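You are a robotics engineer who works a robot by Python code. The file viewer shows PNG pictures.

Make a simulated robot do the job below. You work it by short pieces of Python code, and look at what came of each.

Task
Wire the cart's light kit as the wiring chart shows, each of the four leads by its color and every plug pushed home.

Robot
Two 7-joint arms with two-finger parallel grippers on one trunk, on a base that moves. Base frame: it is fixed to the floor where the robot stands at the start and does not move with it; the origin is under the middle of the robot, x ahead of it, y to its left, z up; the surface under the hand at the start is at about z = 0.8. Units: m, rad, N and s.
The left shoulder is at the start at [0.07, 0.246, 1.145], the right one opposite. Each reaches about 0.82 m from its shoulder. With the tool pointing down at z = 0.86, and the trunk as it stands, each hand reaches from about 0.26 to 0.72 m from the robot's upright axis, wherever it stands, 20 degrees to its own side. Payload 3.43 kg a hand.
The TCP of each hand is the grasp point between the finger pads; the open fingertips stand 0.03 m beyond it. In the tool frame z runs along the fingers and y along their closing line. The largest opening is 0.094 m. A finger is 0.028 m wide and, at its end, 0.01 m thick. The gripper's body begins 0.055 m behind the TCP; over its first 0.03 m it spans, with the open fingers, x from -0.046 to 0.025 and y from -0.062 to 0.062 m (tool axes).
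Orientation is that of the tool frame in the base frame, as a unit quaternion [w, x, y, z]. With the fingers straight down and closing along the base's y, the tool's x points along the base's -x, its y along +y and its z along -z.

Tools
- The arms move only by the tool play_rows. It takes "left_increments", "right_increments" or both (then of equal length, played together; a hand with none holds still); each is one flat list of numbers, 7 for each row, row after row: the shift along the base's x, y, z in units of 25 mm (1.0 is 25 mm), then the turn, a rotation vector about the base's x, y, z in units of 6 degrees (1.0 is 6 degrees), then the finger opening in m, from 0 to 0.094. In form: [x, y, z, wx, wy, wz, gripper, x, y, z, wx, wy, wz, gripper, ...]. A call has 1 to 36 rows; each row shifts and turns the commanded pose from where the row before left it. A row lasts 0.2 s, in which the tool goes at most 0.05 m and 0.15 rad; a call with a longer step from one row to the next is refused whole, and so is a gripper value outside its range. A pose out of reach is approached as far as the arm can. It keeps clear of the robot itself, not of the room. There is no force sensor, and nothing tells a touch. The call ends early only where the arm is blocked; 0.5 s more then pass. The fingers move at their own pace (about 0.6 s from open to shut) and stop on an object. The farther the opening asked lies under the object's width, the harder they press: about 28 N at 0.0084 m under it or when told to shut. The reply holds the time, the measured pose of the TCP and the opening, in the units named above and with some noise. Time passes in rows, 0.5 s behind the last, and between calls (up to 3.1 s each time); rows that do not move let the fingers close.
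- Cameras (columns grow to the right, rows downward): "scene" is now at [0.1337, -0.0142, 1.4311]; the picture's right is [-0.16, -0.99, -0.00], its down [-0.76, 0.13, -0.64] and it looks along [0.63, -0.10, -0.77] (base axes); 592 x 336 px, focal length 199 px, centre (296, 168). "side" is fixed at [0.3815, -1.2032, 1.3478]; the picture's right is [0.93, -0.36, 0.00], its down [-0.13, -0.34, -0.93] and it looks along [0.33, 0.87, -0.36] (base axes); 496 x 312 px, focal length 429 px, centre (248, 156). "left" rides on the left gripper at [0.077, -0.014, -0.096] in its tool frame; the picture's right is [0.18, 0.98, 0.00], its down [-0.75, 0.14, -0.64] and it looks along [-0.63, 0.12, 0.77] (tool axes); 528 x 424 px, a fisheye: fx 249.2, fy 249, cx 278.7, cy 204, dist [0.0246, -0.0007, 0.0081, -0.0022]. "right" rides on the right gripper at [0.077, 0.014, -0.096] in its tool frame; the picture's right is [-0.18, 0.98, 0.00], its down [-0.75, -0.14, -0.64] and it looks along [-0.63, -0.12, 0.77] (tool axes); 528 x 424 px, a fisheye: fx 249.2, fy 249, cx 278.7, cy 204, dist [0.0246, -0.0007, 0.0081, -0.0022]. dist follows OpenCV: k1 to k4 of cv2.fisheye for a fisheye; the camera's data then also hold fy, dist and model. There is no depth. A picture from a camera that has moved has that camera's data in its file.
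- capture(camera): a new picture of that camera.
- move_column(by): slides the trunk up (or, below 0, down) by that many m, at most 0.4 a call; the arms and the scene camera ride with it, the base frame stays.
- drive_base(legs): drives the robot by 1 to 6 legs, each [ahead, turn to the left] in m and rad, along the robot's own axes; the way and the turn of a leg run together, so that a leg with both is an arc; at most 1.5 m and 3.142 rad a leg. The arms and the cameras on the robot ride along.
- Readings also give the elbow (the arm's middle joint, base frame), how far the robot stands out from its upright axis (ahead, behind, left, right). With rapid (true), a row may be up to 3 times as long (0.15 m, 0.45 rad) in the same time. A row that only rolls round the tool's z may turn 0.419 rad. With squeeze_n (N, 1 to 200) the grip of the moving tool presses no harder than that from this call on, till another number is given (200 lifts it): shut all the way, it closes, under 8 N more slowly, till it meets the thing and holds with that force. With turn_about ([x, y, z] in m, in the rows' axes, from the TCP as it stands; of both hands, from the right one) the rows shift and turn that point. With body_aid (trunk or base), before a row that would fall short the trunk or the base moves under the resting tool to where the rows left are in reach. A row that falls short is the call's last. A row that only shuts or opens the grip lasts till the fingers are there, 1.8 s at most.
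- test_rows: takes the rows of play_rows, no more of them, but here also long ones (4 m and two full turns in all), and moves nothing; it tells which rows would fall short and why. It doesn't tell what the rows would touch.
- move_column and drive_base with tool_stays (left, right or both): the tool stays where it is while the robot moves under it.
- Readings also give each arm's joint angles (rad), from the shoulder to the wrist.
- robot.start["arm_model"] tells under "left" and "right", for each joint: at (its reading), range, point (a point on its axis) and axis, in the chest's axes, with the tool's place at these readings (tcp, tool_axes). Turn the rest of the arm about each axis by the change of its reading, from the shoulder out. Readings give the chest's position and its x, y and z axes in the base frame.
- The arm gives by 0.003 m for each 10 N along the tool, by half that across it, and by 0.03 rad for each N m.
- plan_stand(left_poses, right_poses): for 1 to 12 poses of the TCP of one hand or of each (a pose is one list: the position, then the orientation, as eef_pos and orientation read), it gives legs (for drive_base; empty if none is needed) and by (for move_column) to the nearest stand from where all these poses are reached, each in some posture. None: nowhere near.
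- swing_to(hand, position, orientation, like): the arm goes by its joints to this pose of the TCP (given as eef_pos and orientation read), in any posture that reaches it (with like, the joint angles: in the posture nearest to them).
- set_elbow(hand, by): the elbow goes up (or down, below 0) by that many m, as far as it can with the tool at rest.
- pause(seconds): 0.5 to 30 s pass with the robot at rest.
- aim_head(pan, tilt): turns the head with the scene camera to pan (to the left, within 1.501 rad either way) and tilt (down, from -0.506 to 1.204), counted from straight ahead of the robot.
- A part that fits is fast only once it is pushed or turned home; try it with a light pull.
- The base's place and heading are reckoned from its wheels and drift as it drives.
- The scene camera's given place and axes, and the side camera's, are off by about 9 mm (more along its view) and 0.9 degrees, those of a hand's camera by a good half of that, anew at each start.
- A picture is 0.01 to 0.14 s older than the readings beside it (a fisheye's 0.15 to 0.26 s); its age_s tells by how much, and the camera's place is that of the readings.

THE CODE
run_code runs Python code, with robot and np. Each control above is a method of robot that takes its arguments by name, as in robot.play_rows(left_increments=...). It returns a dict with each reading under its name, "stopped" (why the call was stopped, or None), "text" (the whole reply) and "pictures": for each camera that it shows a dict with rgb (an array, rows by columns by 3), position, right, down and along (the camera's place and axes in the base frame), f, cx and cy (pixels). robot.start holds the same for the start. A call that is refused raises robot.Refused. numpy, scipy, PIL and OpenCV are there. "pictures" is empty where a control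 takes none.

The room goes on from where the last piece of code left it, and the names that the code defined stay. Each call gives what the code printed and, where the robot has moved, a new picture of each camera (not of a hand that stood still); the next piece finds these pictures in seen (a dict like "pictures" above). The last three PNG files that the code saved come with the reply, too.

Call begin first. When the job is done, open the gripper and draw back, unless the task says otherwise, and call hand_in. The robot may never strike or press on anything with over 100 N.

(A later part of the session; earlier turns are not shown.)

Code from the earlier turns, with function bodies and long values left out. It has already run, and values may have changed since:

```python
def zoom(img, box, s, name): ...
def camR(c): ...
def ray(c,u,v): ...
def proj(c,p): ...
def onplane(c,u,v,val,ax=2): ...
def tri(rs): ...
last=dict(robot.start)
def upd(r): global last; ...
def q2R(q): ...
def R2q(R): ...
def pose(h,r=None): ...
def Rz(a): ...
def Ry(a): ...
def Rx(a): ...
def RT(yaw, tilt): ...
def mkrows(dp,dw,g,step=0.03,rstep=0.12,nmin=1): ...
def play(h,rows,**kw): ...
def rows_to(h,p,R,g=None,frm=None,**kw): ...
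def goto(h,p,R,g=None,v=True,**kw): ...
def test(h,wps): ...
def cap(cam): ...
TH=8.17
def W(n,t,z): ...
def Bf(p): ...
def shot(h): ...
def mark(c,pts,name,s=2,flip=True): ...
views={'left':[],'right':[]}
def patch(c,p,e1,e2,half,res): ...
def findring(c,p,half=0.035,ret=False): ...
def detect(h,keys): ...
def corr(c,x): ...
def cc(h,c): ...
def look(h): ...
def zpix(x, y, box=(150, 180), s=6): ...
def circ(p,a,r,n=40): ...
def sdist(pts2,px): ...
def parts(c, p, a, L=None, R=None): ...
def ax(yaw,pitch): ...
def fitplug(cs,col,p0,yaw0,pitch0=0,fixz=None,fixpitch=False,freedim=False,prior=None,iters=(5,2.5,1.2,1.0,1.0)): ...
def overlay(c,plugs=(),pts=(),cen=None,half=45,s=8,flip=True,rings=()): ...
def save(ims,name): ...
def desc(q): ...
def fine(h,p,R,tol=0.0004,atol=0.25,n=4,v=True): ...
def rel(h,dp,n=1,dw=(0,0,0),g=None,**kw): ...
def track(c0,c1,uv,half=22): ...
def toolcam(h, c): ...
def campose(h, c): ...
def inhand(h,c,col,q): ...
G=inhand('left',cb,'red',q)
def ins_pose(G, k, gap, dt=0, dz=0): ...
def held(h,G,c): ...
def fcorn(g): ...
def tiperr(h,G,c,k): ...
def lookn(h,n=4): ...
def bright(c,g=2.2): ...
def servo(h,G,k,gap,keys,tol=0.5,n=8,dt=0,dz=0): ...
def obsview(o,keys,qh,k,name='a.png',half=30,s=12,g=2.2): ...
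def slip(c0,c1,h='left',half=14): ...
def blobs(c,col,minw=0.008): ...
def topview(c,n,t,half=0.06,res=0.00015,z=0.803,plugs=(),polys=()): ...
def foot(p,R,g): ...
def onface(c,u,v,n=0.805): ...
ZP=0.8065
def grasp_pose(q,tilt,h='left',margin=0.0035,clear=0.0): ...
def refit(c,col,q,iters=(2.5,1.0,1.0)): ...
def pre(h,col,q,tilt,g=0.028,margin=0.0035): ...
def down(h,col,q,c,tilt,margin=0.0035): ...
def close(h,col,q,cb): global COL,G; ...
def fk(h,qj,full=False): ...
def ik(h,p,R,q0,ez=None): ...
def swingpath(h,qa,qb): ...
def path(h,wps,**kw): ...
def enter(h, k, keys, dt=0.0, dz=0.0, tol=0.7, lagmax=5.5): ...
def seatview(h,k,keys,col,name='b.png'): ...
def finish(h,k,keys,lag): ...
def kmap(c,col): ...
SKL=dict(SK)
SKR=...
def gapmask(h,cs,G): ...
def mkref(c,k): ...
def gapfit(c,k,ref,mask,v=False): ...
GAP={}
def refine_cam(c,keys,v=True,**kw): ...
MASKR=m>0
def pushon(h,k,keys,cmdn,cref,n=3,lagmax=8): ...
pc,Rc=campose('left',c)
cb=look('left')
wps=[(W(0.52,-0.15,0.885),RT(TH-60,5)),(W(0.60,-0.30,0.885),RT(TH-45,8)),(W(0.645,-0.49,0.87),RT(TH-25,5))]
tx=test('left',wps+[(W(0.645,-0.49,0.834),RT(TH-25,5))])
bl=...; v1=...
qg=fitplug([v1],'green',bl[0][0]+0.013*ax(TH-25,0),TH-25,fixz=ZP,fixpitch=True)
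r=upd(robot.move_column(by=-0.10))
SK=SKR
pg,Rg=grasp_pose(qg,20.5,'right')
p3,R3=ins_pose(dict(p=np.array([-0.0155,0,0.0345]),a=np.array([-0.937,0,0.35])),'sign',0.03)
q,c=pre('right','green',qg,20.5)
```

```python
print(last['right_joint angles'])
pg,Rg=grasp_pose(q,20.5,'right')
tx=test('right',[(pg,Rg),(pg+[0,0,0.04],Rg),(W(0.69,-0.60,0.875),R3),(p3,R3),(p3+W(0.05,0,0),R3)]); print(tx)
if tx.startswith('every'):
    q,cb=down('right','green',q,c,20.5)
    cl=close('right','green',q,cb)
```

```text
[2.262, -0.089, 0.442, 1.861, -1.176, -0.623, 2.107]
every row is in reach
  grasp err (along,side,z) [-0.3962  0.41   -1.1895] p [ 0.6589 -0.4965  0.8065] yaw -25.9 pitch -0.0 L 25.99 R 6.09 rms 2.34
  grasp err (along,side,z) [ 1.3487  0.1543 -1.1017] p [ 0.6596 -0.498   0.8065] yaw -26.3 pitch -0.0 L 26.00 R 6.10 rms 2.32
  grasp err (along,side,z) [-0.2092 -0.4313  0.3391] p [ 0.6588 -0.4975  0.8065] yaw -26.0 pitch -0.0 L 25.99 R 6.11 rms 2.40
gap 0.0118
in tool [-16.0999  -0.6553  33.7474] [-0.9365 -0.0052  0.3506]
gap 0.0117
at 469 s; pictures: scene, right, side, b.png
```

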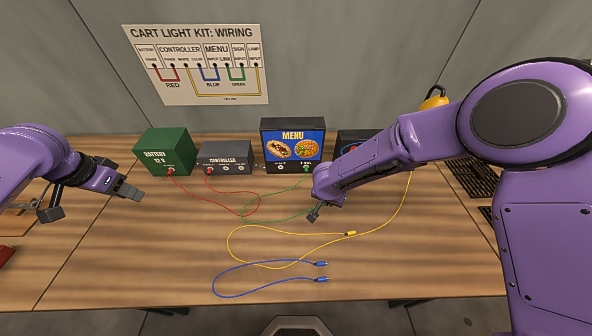

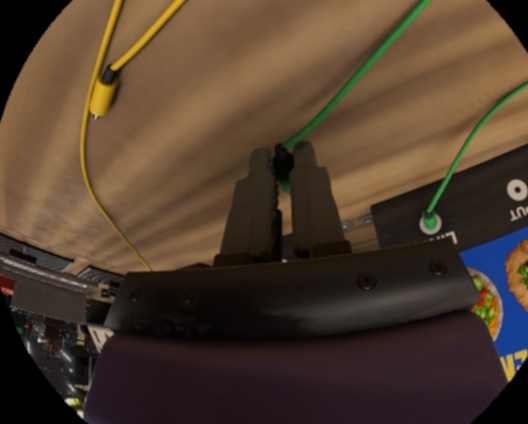

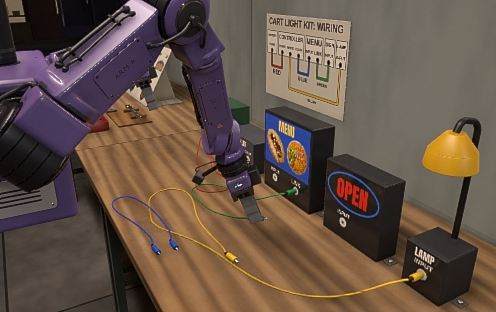

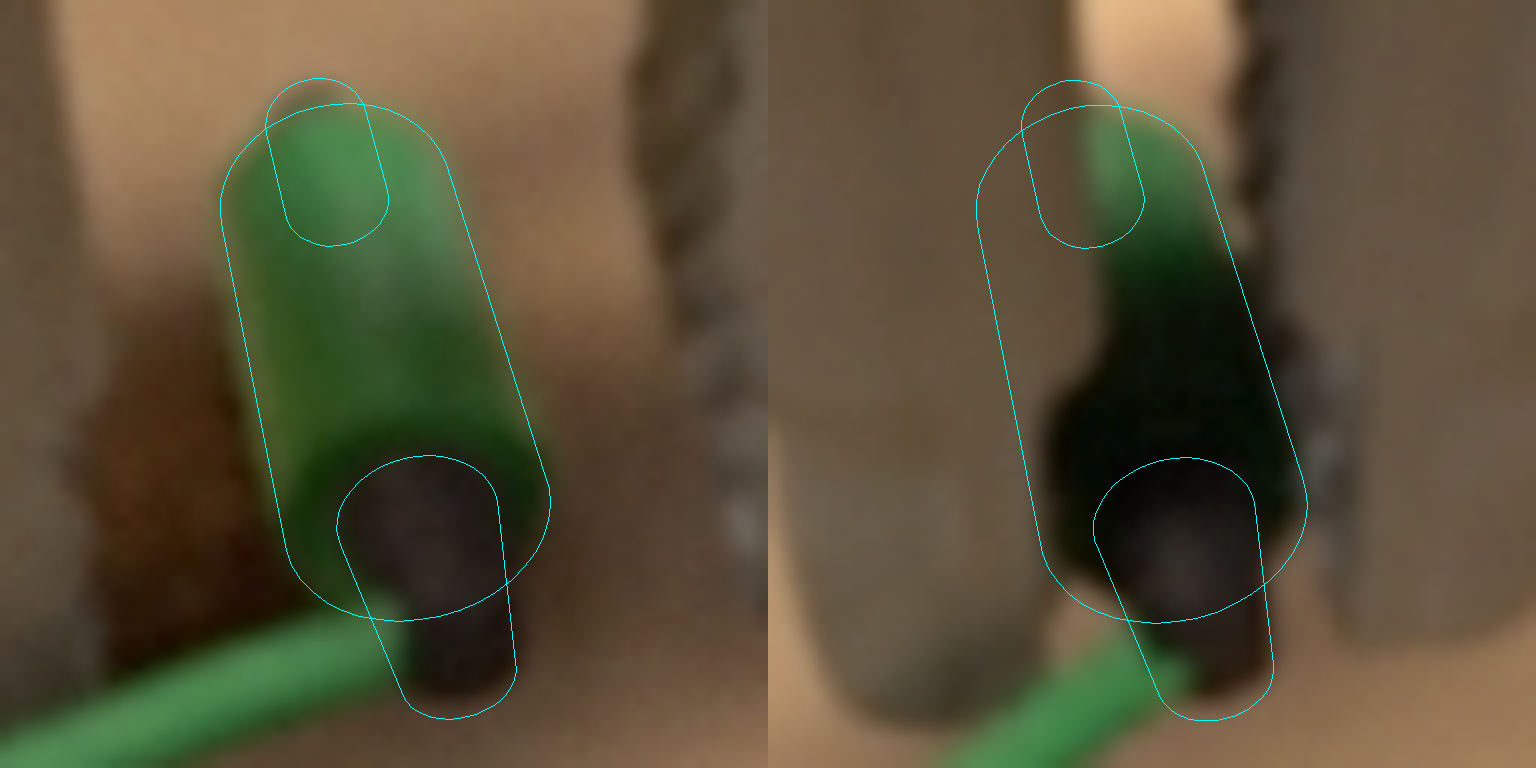

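```python
pi,Ri=ins_pose(G,'sign',0.03)
r=path('right',[(W(0.69,-0.60,0.875),Ri),(pi,Ri)],step=0.015,rstep=0.06); print(r['right_joint angles'],r['right_finger_gap'])
fine('right',pi,Ri,tol=0.002,atol=0.4,n=2)
GAP.update(k='sign',ref=mkref(cc('right',views['right'][9]),'sign'),mask=MASKR)
KS=['m1','sign']
cl,qh,e=servo('right',G,'sign',0.005,KS,tol=0.8,n=3)
cl=refine_cam(lookn('right',3),KS); e,qh=tiperr('right',G,cl,'sign')
cen=proj(cl,qh['p']-qh['a']*0.005)
save([overlay(bright(cl,2.0),[],cen=cen,half=35,s=11),overlay(bright(cl,2.0),[qh],rings=[SK['sign']],cen=cen,half=35,s=11)],'b.png')
print(test('right',[(pose('right')[0]+W(0.024,0,0),Ri)]))
```

```text
[2.112, 0.436, 0.487, 1.602, -1.124, -0.661, 1.049] 0.0117
right fine 1 at [ 0.7408 -0.6075  0.8696] err mm [ 1.4897  0.2611 -0.8614] deg [-0.0058  0.3131  0.1078]
[gap 0.8 1.1 q0.10]  tip - socket (n,t,z) mm [-27.709   -0.1127  -1.7233] yaw 0.1 pitch -0.3
[gap 0.0 2.5 q0.18]  tip - socket (n,t,z) mm [-3.9057 -0.2942  0.022 ] yaw 0.1 pitch 0.2
  cam fix [] [0. 0. 0.] [0. 0. 0.] res px []
  gapfit [-0.011   2.5256] rel rms 0.1779409580452438 286
[gap -0.0 2.5 q0.18]  tip - socket (n,t,z) mm [-3.9131 -0.2727  0.0048] yaw 0.1 pitch 0.2
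every row is in reach
at 475 s; pictures: scene, right, side, b.png
```

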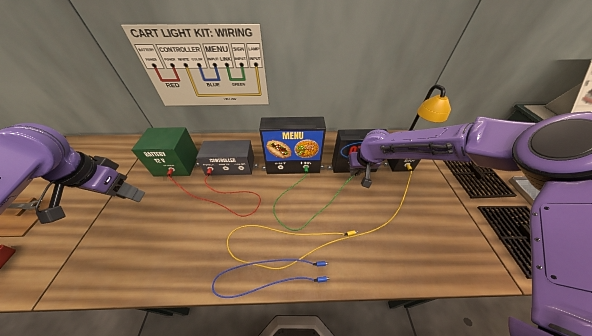

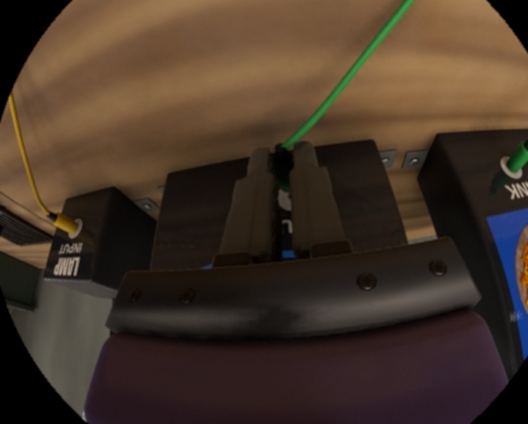

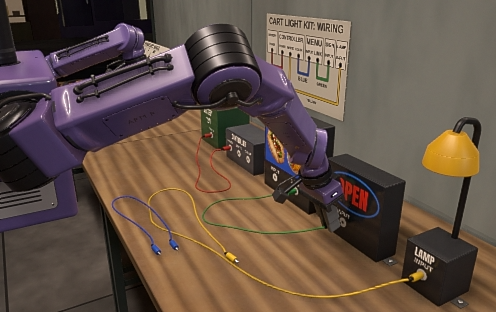

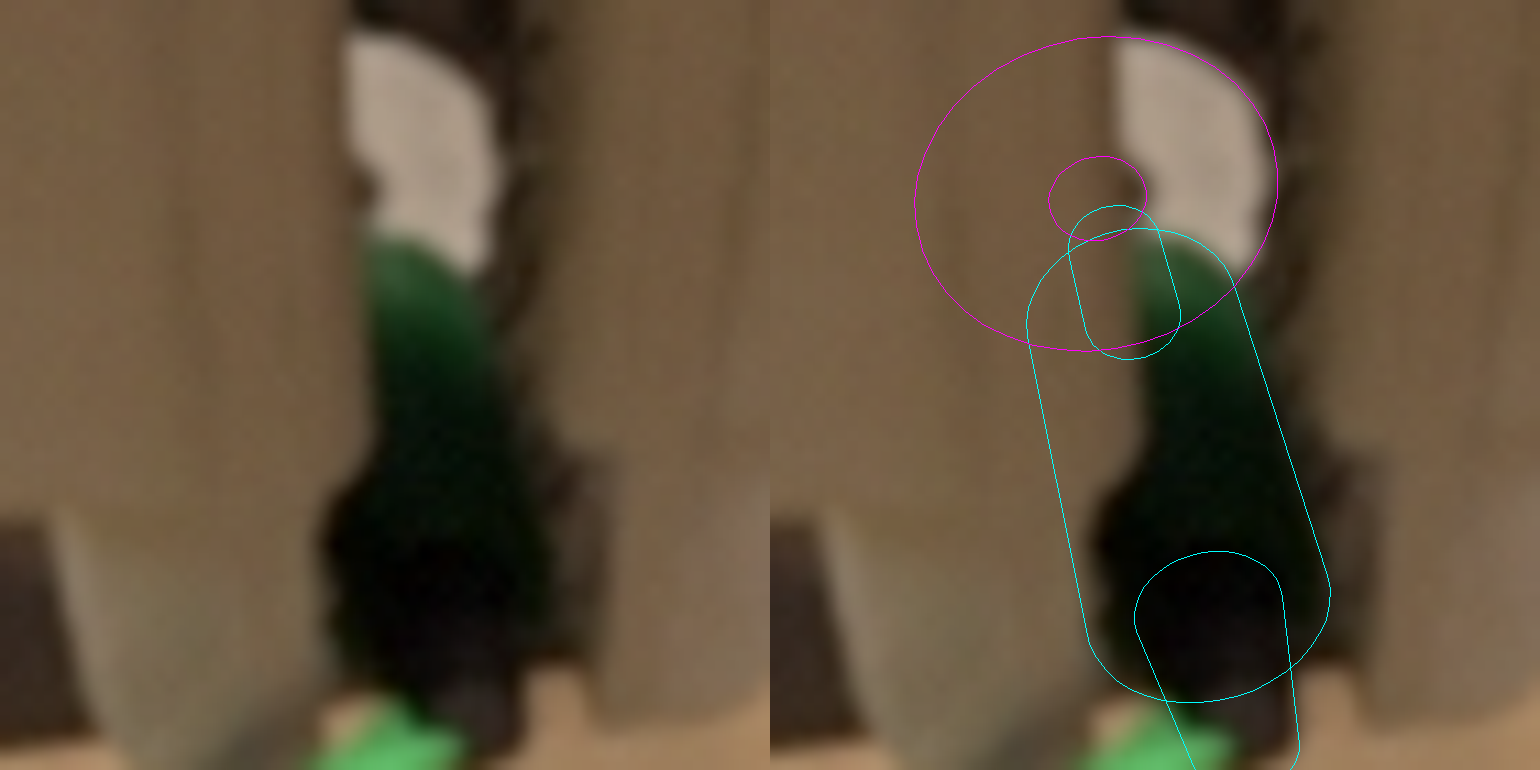

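```python
cl,qh,e,cmdn=enter('right','sign',KS,0.1,-0.4,lagmax=7)
save([overlay(bright(cl,2.2),[qh],rings=[SK['sign']],half=32,s=12)],'b.png')
```

```text
[gap 0.0 2.4 q0.18]  tip - socket (n,t,z) mm [-3.9161 -0.3151 -0.0146] yaw 0.1 pitch 0.2
[gap 0.7 0.2 q0.20]  tip - socket (n,t,z) mm [-5.1824  0.011   1.1046] yaw 0.2 pitch 0.2
[gap 0.5 1.0 q0.18]  tip - socket (n,t,z) mm [-1.1677 -0.1213 -1.1117] yaw 0.1 pitch 0.2
[gap 1.2 0.7 q0.18]  tip - socket (n,t,z) mm [-3.0937  0.1413  0.0886] yaw 0.1 pitch 0.1
[gap 0.6 1.9 q0.16]cmd -1.1 slip [0.55 0.19]   tip - socket (n,t,z) mm [ 0.2544 -0.1254 -0.4882] yaw 0.1 pitch 0.1
[gap 1.4 1.1 q0.15]cmd 0.9 slip [ 0.17 -0.1 ]   tip - socket (n,t,z) mm [ 1.7994 -0.1047 -0.3571] yaw 0.4 pitch 0.1
[gap 0.4 0.4 q0.15]cmd 2.9 slip [ 0.12 -0.01]   tip - socket (n,t,z) mm [1.1151 0.0622 0.3866] yaw 0.5 pitch -0.0
[gap 1.8 0.8 q0.13]cmd 4.9 slip [ 0.15 -0.04]   tip - socket (n,t,z) mm [2.3205 0.0919 0.3254] yaw 0.4 pitch -0.1
[gap -0.1 1.0 q0.14]cmd 6.9 slip [-0.16  0.16]   tip - socket (n,t,z) mm [3.5485 0.169  0.3221] yaw 0.3 pitch -0.1
[gap 0.6 0.4 q0.14]cmd 8.9 slip [ 0.02 -0.2 ]   tip - socket (n,t,z) mm [3.9679 0.1773 0.4361] yaw 0.4 pitch -0.4
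[gap 0.7 0.9 q0.13]cmd 10.9 slip [-0.   -0.35]   tip - socket (n,t,z) mm [5.2986 0.124  0.2019] yaw 0.4 pitch -0.4
[gap 0.1 1.0 q0.18]cmd 12.9 slip [-0.53 -0.5 ]   tip - socket (n,t,z) mm [ 9.3621  0.1051 -0.0757] yaw 0.5 pitch -0.3
[gap 0.0 1.1 q0.19]cmd 14.9 slip [-0.8  -0.37]   tip - socket (n,t,z) mm [ 9.4464  0.0955 -0.0925] yaw 0.5 pitch -0.3
[gap 1.1 -0.0 q0.20]cmd 16.9 slip [-1.1  -0.63]   tip - socket (n,t,z) mm [8.7782 0.1289 0.2397] yaw 0.4 pitch -0.7
at 490 s; pictures: scene, right, side, b.png
```

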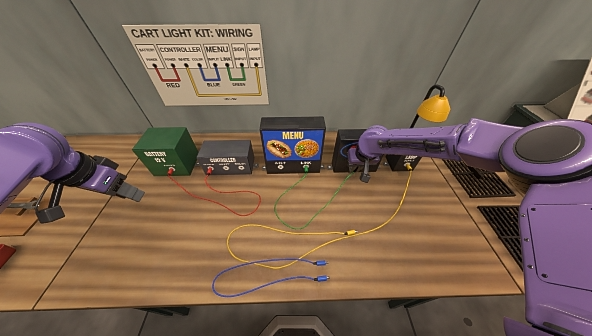

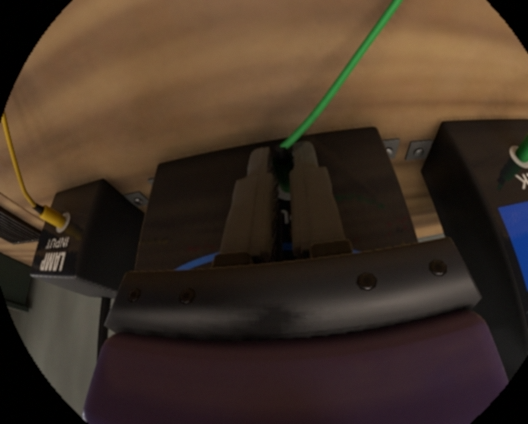

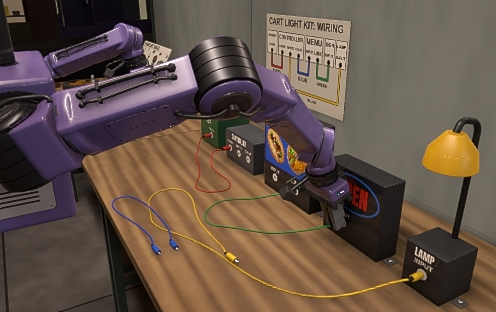

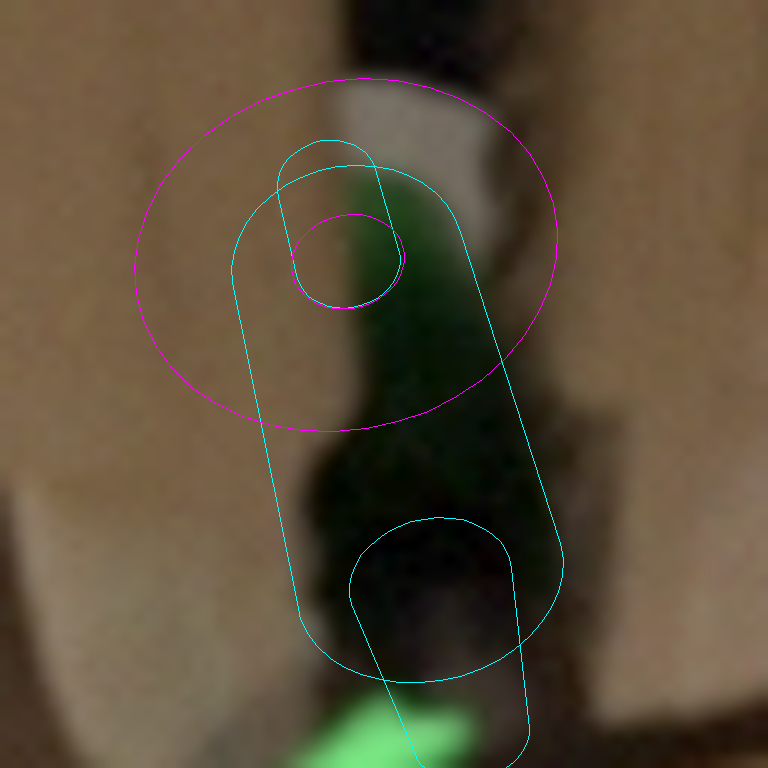

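```python
c=finish('right','sign',KS,cmdn-9.6)
GAP.clear()
rel('right',W(-0.07,0,0.04),n=4)
wps=[(W(0.56,-0.56,0.92),RT(TH-10,10)),(W(0.52,-0.49,0.91),RT(TH-10,0))]
tx=test('right',wps); print(tx)
if tx.startswith('every'):
    path('right',wps); rel('right',[0,0,0],n=3,g=0.094)
    v1=look('right'); bl=blobs(v1,'yellow'); bb=blobs(v1,'blue')
    save([topview(v1,0.50,-0.45,half=0.14,res=0.0003)],'a.png')
```

```text
gap 0.0119
[gap 0.1 1.8 q0.25]  tip - socket (n,t,z) mm [ 7.4438 -0.2201 -3.7264] yaw 0.0 pitch 0.1
[gap 0.1 0.8 q0.25]0.003 [-0.05 -0.15]  tip - socket (n,t,z) mm [ 6.9349 -0.161  -3.4903] yaw 0.1 pitch -0.3
[gap -0.1 0.5 q0.24]0.003 [-0.06 -0.13]  tip - socket (n,t,z) mm [ 7.3956 -0.2136 -3.6646] yaw 0.0 pitch -0.6
[gap 1.4 0.5 q0.25]-0.006 [ 0.06 -0.2 ]  tip - socket (n,t,z) mm [ 7.9838 -0.2153 -3.9128] yaw -0.1 pitch 0.1
[gap 0.5 0.7 q0.23]-0.0015 [ 0.18 -0.17]  tip - socket (n,t,z) mm [ 7.1047 -0.0725 -3.4127] yaw 0.0 pitch 0.4
[gap 0.5 1.2 q0.24]0.0015 [ 0.14 -0.33]  tip - socket (n,t,z) mm [ 6.7727 -0.0517 -3.2053] yaw 0.0 pitch 0.2
[gap 0.6 0.7 q0.24]0.002 [ 0.2  -0.23]  tip - socket (n,t,z) mm [ 7.655  -0.0953 -3.7029] yaw 0.0 pitch -0.1
[gap 1.1 1.6 q0.25]-0.002 [ 0.13 -0.26]  tip - socket (n,t,z) mm [ 7.4913 -0.0838 -3.6316] yaw -0.0 pitch 0.3
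  cam fix [] [0. 0. 0.] [0. 0. 0.] res px []
  gapfit [1.426  0.8332] rel rms 0.17209229447585428 86
[gap 1.4 0.8 q0.17]every row is in reach
  blob yellow [ 0.5446 -0.5567  0.8065] dir -59.8 167
  blob blue [ 0.4553 -0.4468  0.8065] dir -88.0 176
at 512 s; pictures: scene, right, side, b.png, a.png
```

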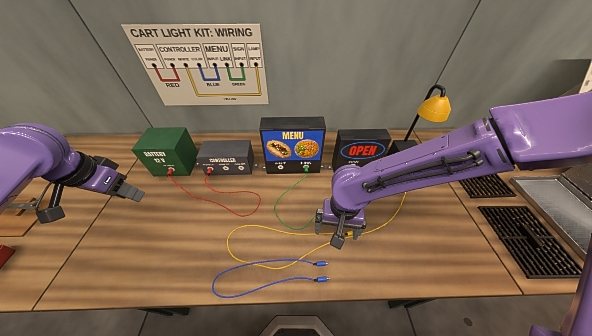

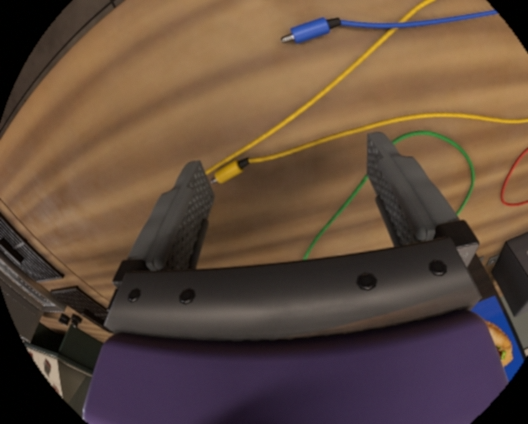

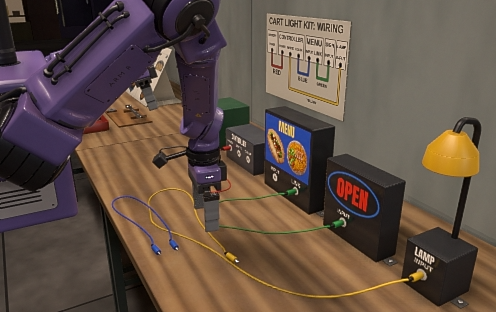

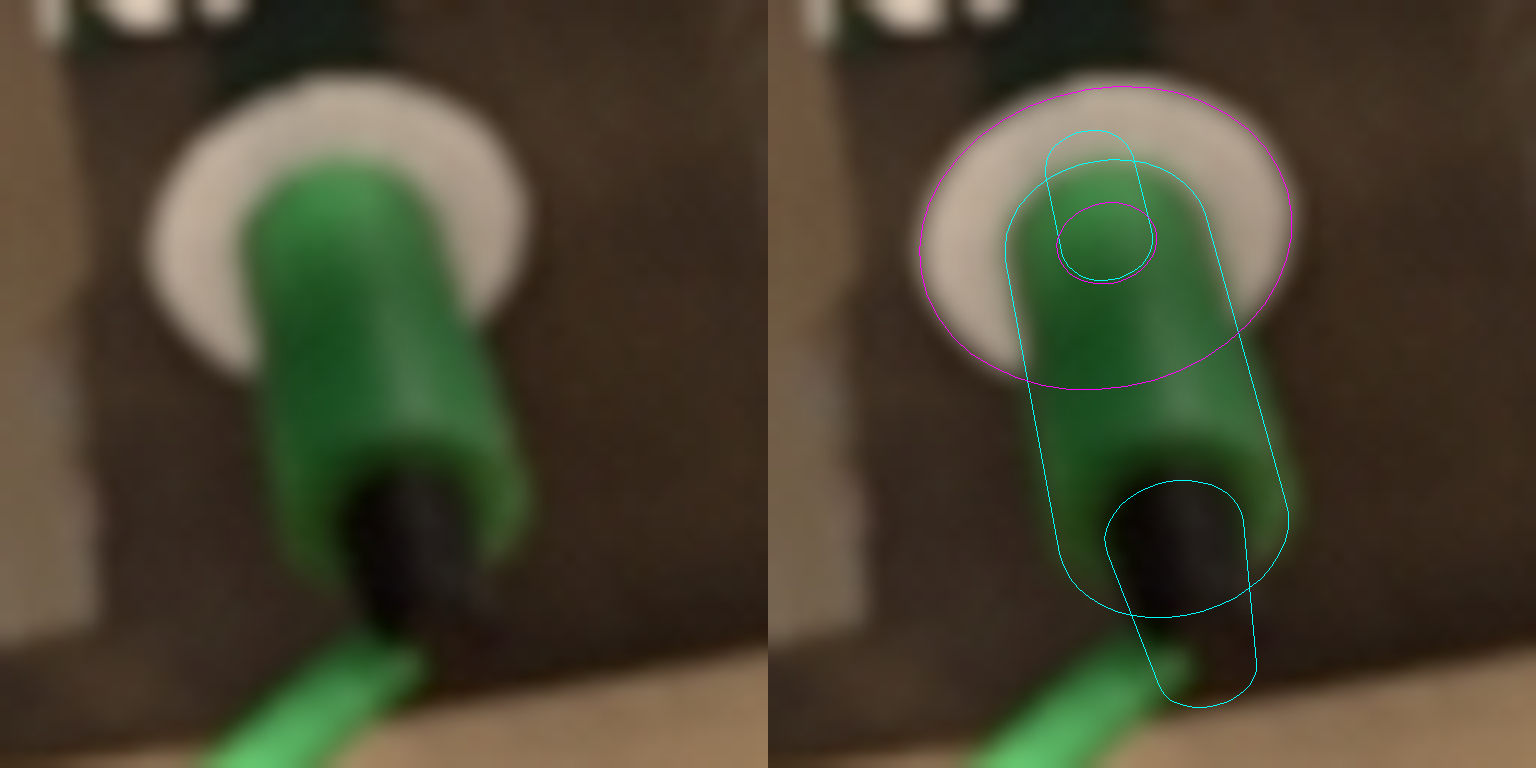

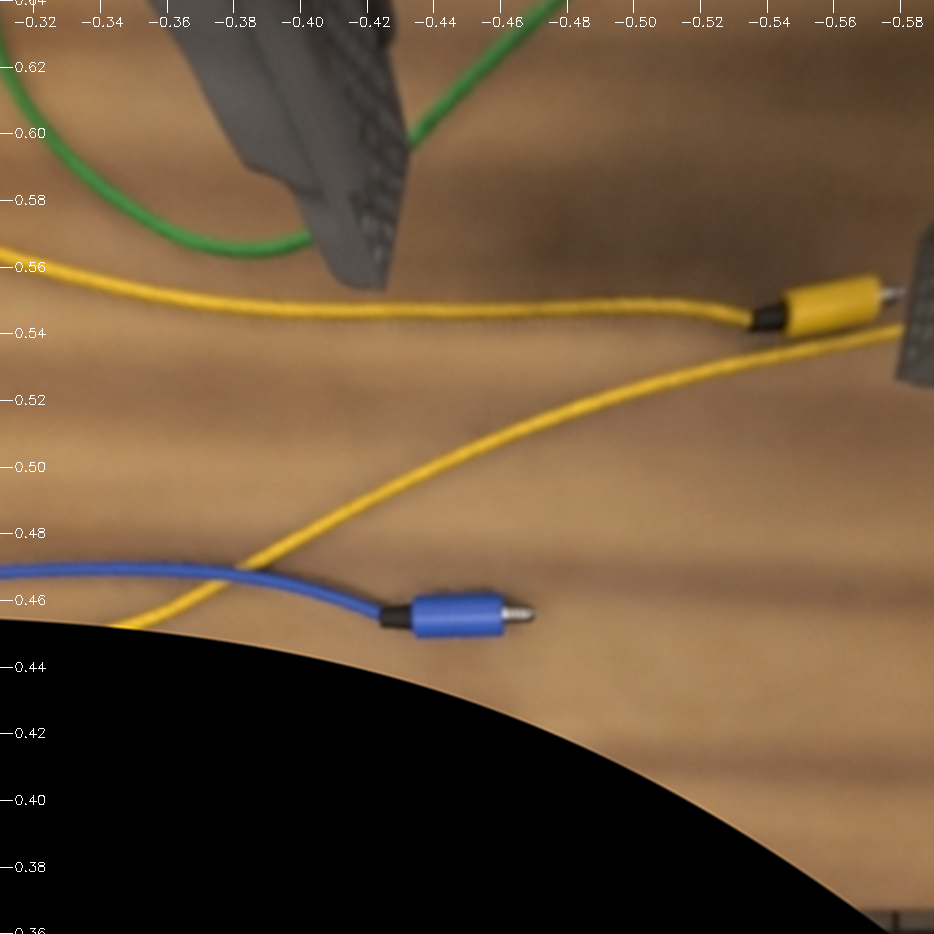

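```python
SK=SKL
qy=fitplug([v1],'yellow',W(0.549,-0.571,ZP),TH-78,fixz=ZP,fixpitch=True); print(desc(qy))
def go(h,wps,extra=(),**kw):
    tx=test(h,list(wps)+list(extra)); print(tx)
    assert tx.startswith('every'),'not in reach'
    r=path(h,wps,**kw); print(h,Bf(pose(h)[0]),r[h+'_joint angles'],r[h+'_finger_gap'])
    assert np.linalg.norm(pose(h)[0]-wps[-1][0])<0.006,'fell short'
go('right',[(W(0.52,-0.60,0.98),RT(TH-10,10)),(W(0.52,-0.90,1.05),RT(TH-10,15))])
pg,Rg=grasp_pose(qy,0,'left',margin=-0.003,clear=0.004)
go('left',[(W(0.58,-0.25,0.97),RT(TH-50,15)),(pg+[0,0,0.05],Rg)],extra=[(pg,Rg)])
q,c=pre('left','yellow',qy,0,g=0.024,margin=-0.002)
```

```text
p [ 0.5487 -0.5688  0.8065] yaw -78.5 pitch -0.0 L 25.99 R 6.10 rms 2.18
every row is in reach
right [ 0.5209 -0.9002  1.0506] [2.581, 1.881, 1.002, 1.97, -0.918, -2.265, 1.084] 0.0939
every row is in reach
left [ 0.5419 -0.5588  0.884 ] [1.792, -0.319, 1.14, 1.223, -0.777, -1.41, 0.483] 0.0336
left fine 1 at [ 0.5434 -0.557   0.8473] err mm [-0.3925  0.623  -0.5   ] deg [ 0.      0.     -0.0081]
p [ 0.5523 -0.5663  0.8065] yaw -78.9 pitch -0.0 L 25.99 R 6.11 rms 1.78
at 523 s; pictures: scene, right, left, side, a.png
```

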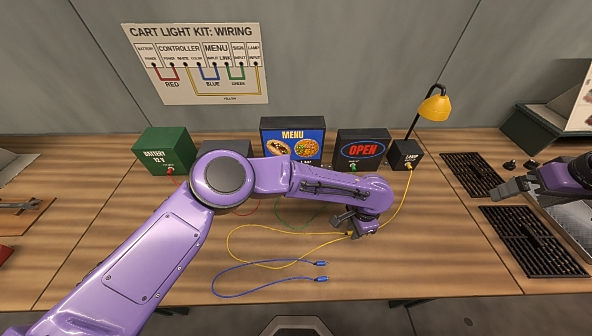

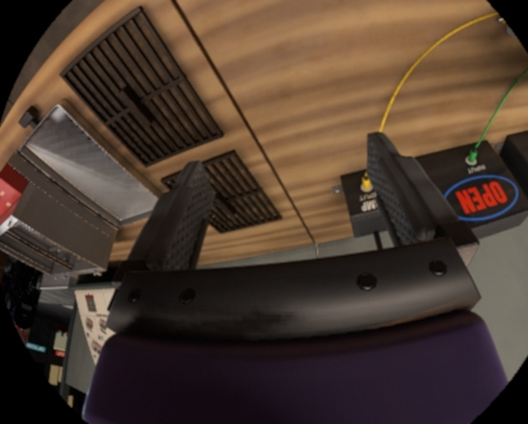

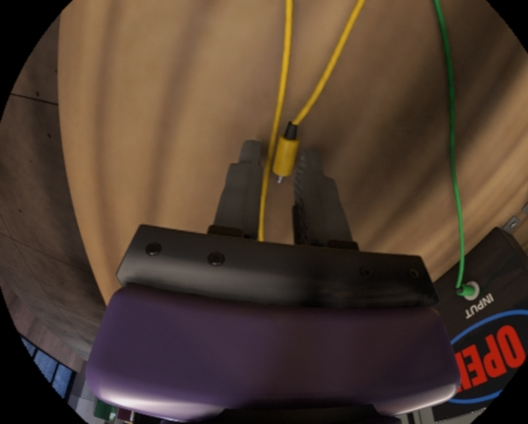

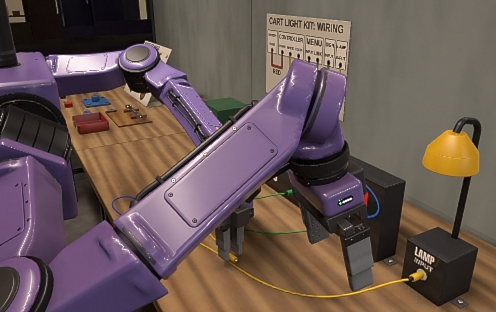

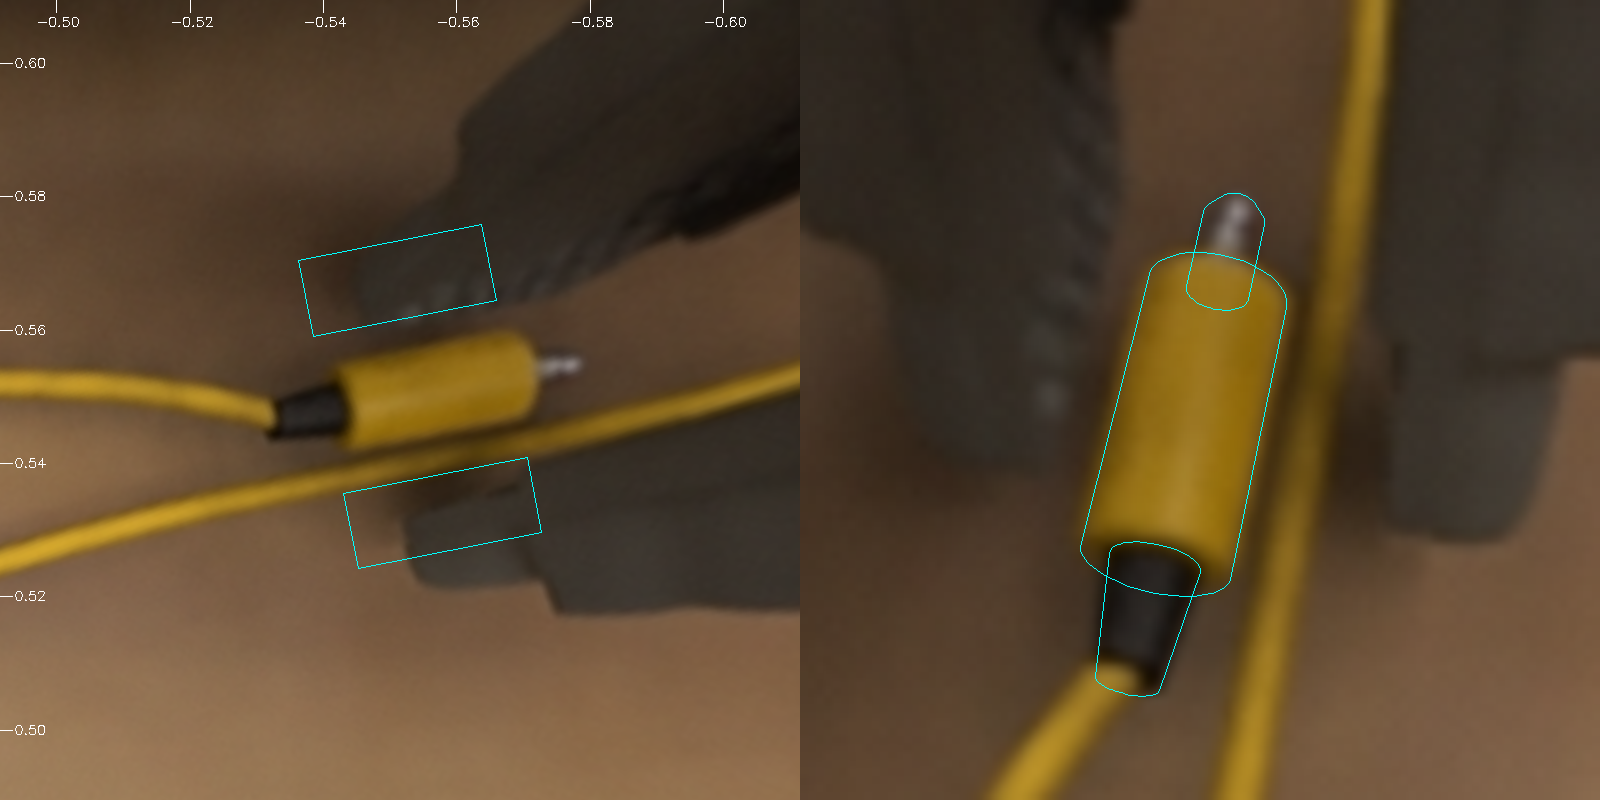

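```python
pg,Rg=grasp_pose(q,0,'left',margin=-0.002,clear=0.004)
pc,Rc=campose('left',c); rel('left',np.r_[(pg-pc)[:2],0]); rel('left',[0,0,(pg-pc)[2]],n=4)
cb=look('left'); d=pg-campose('left',cb)[0]; print(Bf(d)*1000,pose('left')[0][2])
if abs(d[2])>0.0007:
    rel('left',[0,0,d[2]]); cb=look('left'); d=pg-campose('left',cb)[0]; print(Bf(d)*1000,pose('left')[0][2])
rel('left',[0,0,0],n=1,g=0.018); r=rel('left',[0,0,0],n=4,g=0.0); print(r['left_finger_gap'])
ca=look('left')
rel('left',W(0.02,0.003,0.006),n=3); print(last['left_finger_gap'])
cl=look('left')
save([overlay(c,cen=(277,168),half=50,s=5) for c in (cb,ca,cl)],'a.png')
```

```text
[-0.172   0.0878 -2.1674] 0.8342
[ 0.544  -1.0295  1.8827] 0.8334
0.0121
0.0121
at 531 s; pictures: scene, left, side, a.png
```

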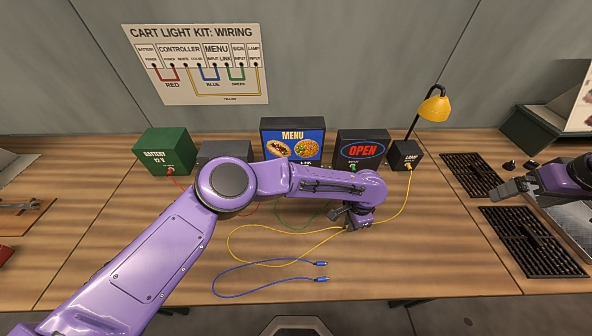

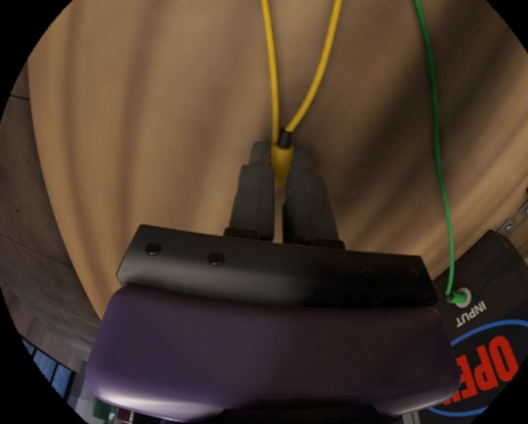

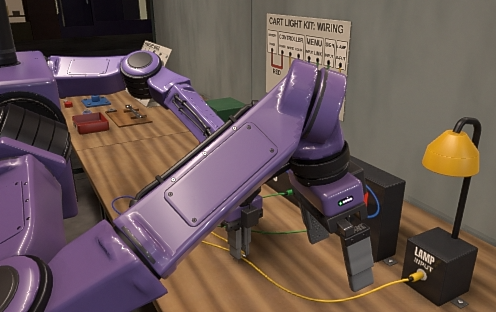

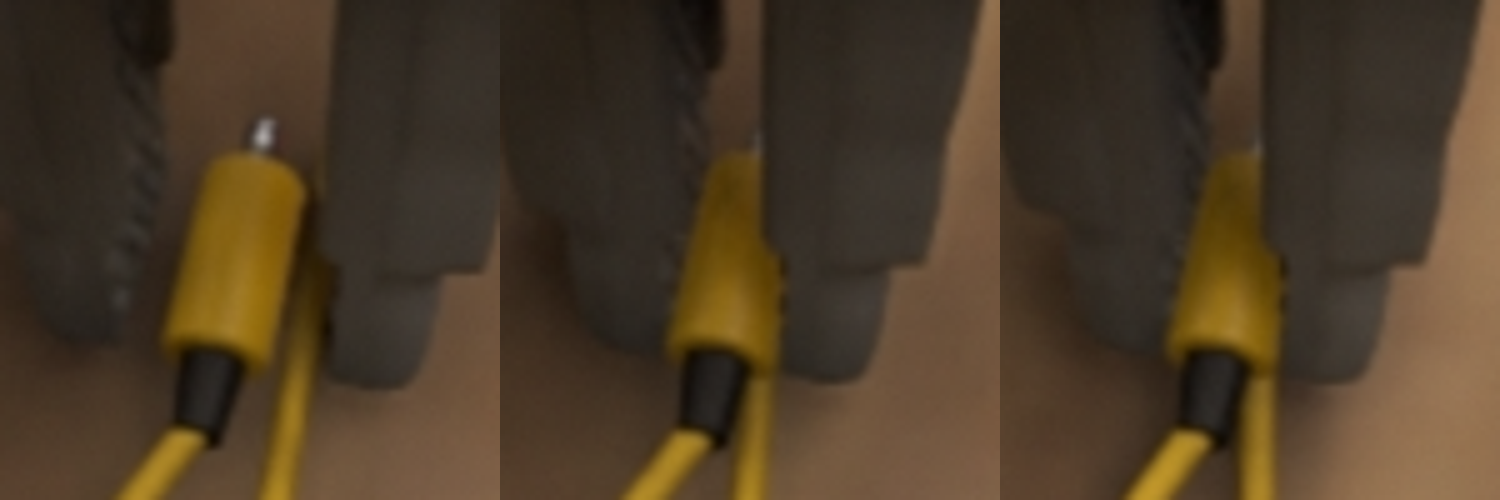

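```python
rel('left',[0,0,-0.0055],n=2)
rel('left',[0,0,0],n=3,g=0.03)
rel('left',[0,0,0.05],n=4)
rel('left',W(-0.01,0.02,0.0),n=3,g=0.07)
v1=look('left'); bl=blobs(v1,'yellow')
save([topview(v1,0.555,-0.53,half=0.1,res=0.00022)],'a.png')
```

```text
blob yellow [ 0.5707 -0.5494  0.8065] dir -62.0 214
at 536 s; pictures: scene, left, side, a.png
```

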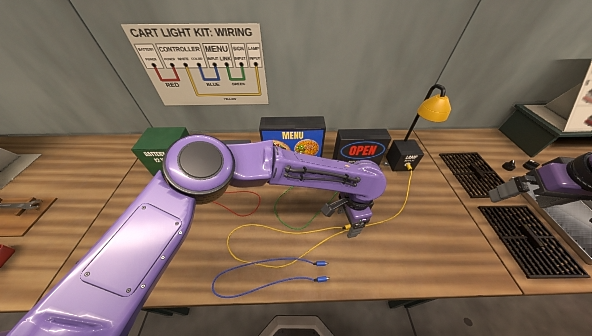

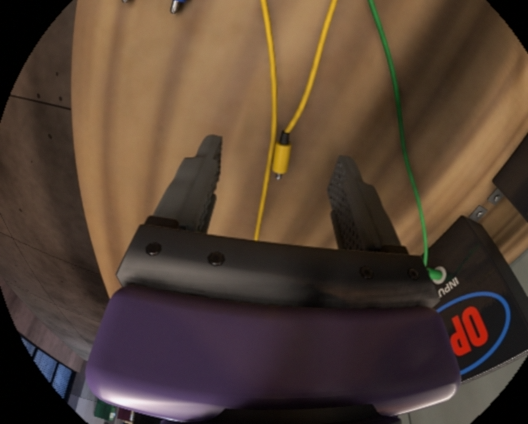

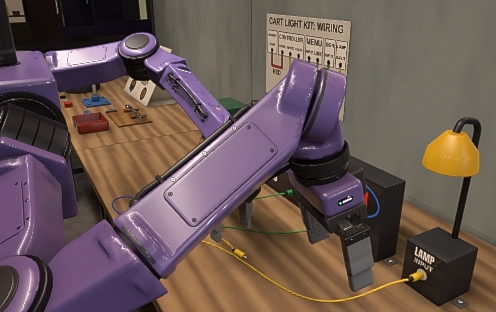

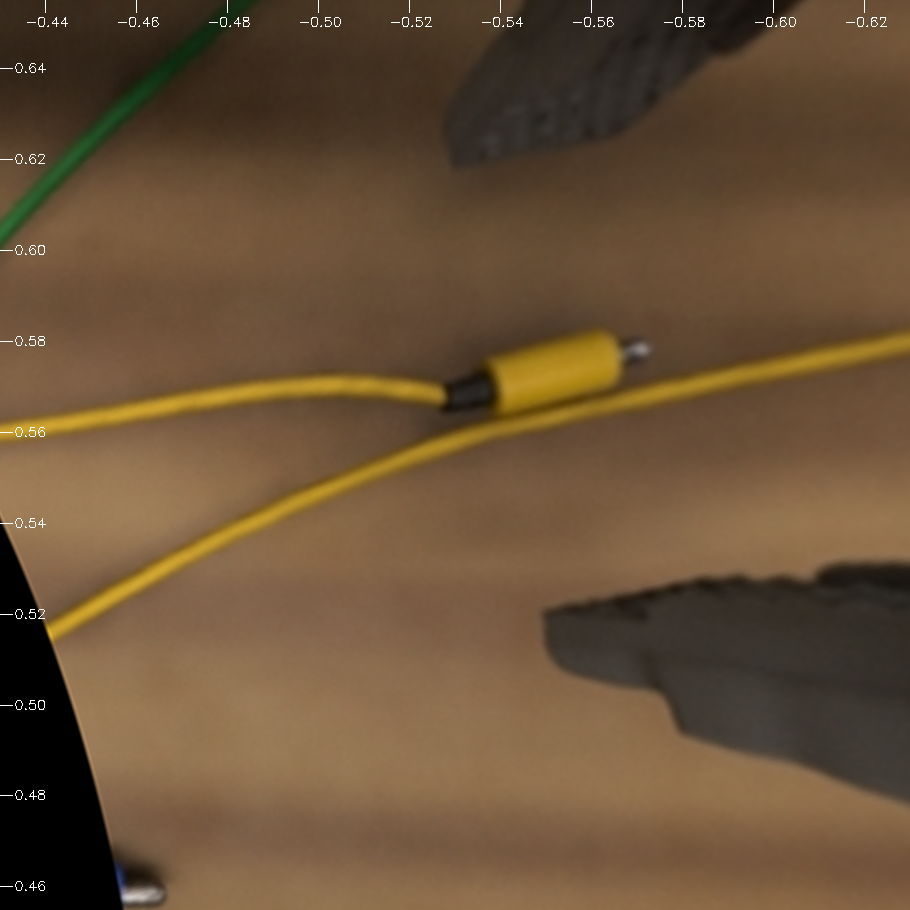

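```python
Rg=RT(TH-79,0); pg=W(0.575,-0.602,0.8308)-Rg@np.array([0,0.0026,0])
go('left',[(pg+[0,0,0.02],Rg)],extra=[(pg,Rg),(pg+W(-0.04,-0.02,0),Rg)])
rel('left',[0,0,0],n=2,g=0.02)
fine('left',pg+[0,0,0.02],Rg,tol=0.001,atol=0.5,n=2)
rel('left',[0,0,-0.02],n=4); print(pose('left')[0][2])
cb=look('left')
r=rel('left',[0,0,0],n=4,g=0.0); print(r['left_finger_gap'])
rel('left',W(-0.038,-0.015,0.002),n=5); ca=look('left')
rel('left',[0,0,0],n=3,g=0.025)
rel('left',[0,0,0.04],n=3)
rel('left',W(0.03,0.08,0.0),n=4,g=0.06)
v1=look('left'); bl=blobs(v1,'yellow')
save([topview(v1,0.555,-0.53,half=0.1,res=0.00022)],'a.png')
```

```text
left hand would fall short: row 1, 2, 3 (row 1: joint 2 at its end (1 is at the shoulder); short by 0.018 m and 0.0 rad; no clear posture reaches the last pose from here; it does with the tool turned by [-0.122, -0.227, 0.0] rad about the base axes; with body_aid the robot looks for a place from which the rows are in reach)
Traceback (most recent call last):
  File "code75", line 3, in <module>
    go('left',[(pg+[0,0,0.02],Rg)],extra=[(pg,Rg),(pg+W(-0.04,-0.02,0),Rg)])
    ~~^^^^^^^^^^^^^^^^^^^^^^^^^^^^^^^^^^^^^^^^^^^^^^^^^^^^^^^^^^^^^^^^^^^^^^
  File "code72", line 6, in go
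    assert tx.startswith('every'),'not in reach'
           ~~~~~~~~~~~~~^^^^^^^^^
AssertionError: not in reach
at 536 s; pictures: scene, side
```

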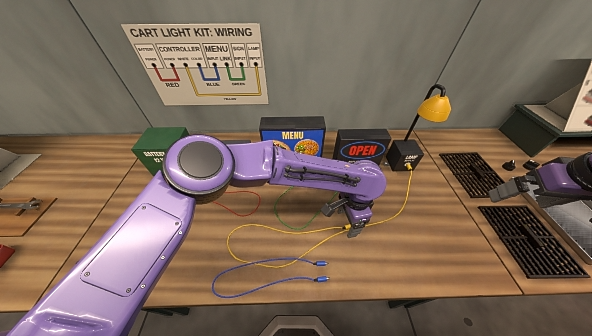

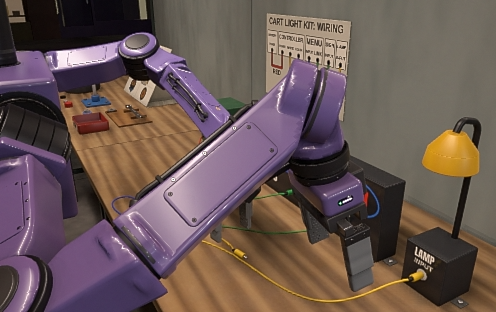

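```python
Rg=RT(TH-79,22); pg=W(0.5735,-0.592,0.8332)-Rg@np.array([0,0.0026,0])
go('left',[(pg+[0,0,0.02],Rg)],extra=[(pg,Rg),(pg+W(-0.04,-0.015,0),Rg)])
rel('left',[0,0,0],n=2,g=0.02)
fine('left',pg+[0,0,0.02],Rg,tol=0.001,atol=0.5,n=2)
rel('left',[0,0,-0.02],n=4); print(pose('left')[0][2])
cb=look('left')
r=rel('left',[0,0,0],n=4,g=0.0); print(r['left_finger_gap'])
rel('left',W(-0.038,-0.015,0.002),n=5); ca=look('left')
rel('left',[0,0,0],n=3,g=0.025)
rel('left',[0,0,0.04],n=3)
rel('left',W(0.03,0.06,0.0),n=4,g=0.06)
v1=look('left'); bl=blobs(v1,'yellow')
save([topview(v1,0.555,-0.53,half=0.1,res=0.00022)],'a.png')
```

```text
every row is in reach
left [ 0.5704 -0.5904  0.8546] [1.656, -0.194, 1.145, 1.3, -1.157, -0.923, 0.354] 0.07
left fine 1 at [ 0.5717 -0.5925  0.8531] err mm [ 0.7599  0.0373 -0.1   ] deg [ 0.0881  0.007  -0.0103]
0.8333
0.0028
  blob yellow [ 0.5734 -0.5536  0.8065] dir -75.4 138
at 548 s; pictures: scene, left, side, a.png
```

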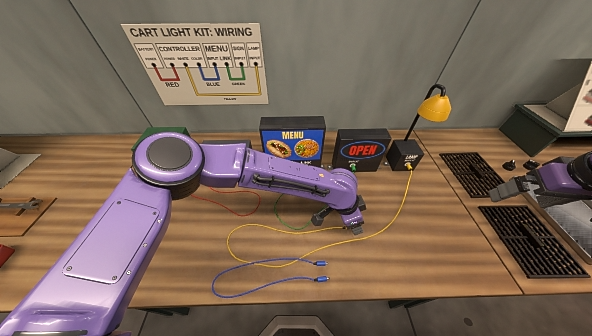

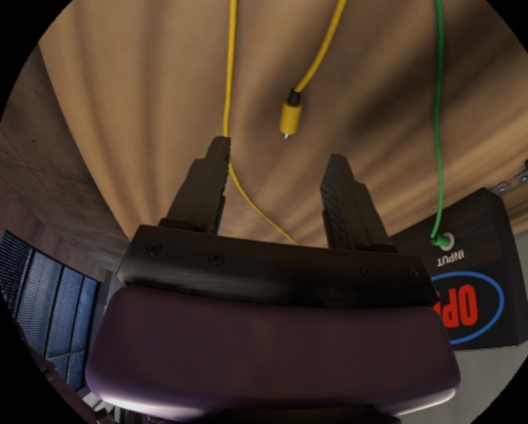

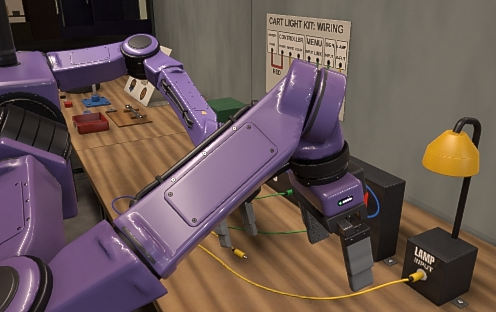

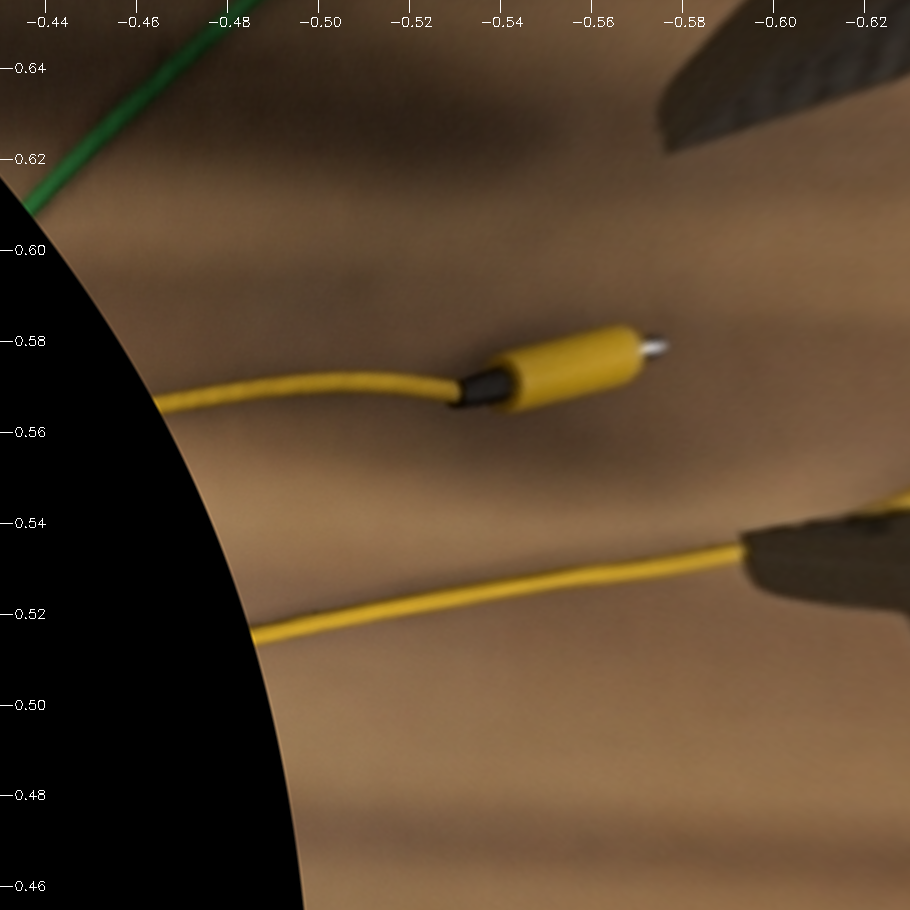

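```python
q=fitplug([v1],'yellow',bl[0][0]+0.013*ax(TH-76,0),TH-76,fixz=ZP,fixpitch=True); print(desc(q))
pg,Rg=grasp_pose(q,16,'left')
Gd=dict(p=np.array([-0.0165,0.0026,0.032]),a=np.array([-0.961,0,0.276]))
pi,Ri=ins_pose(Gd,'c2',0.03)
wps=[(W(0.66,-0.47,0.91),RT(TH-40,16)),(W(0.68,-0.30,0.92),RT(TH,16)),(W(0.68,-0.11,0.91),RT(TH,16)),(pi,Ri)]
tx=test('left',[(pg+[0,0,0.018],Rg),(pg,Rg),(pg+[0,0,0.035],Rg)]+wps+[(pi+W(0.05,0,0),Ri)]); print(tx); assert tx.startswith('every')
q,c=pre('left','yellow',q,16)
q,cb=down('left','yellow',q,c,16)
cl=close('left','yellow',q,cb)
```

```text
p [ 0.5757 -0.5622  0.8065] yaw -75.9 pitch -0.0 L 25.99 R 6.10 rms 1.38
every row is in reach
left fine 0 at [ 0.567  -0.5391  0.8499] err mm [-0.0053 -0.6654 -0.5968] deg [0.0833 0.035  0.0757]
p [ 0.5759 -0.5619  0.8065] yaw -75.6 pitch -0.0 L 25.99 R 6.11 rms 1.45
  grasp err (along,side,z) [-1.5338  0.6151 -1.2231] p [ 0.575  -0.5615  0.8065] yaw -75.7 pitch -0.0 L 25.99 R 6.11 rms 1.53
  grasp err (along,side,z) [ 0.2443  0.1604 -0.2118] p [ 0.5764 -0.561   0.8065] yaw -75.6 pitch -0.0 L 25.99 R 6.12 rms 1.57
gap 0.0116
in tool [-17.1166   2.8011  32.2878] [-0.96    0.0008  0.2799]
gap 0.0116
at 557 s; pictures: scene, left, side, a.png, b.png
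```

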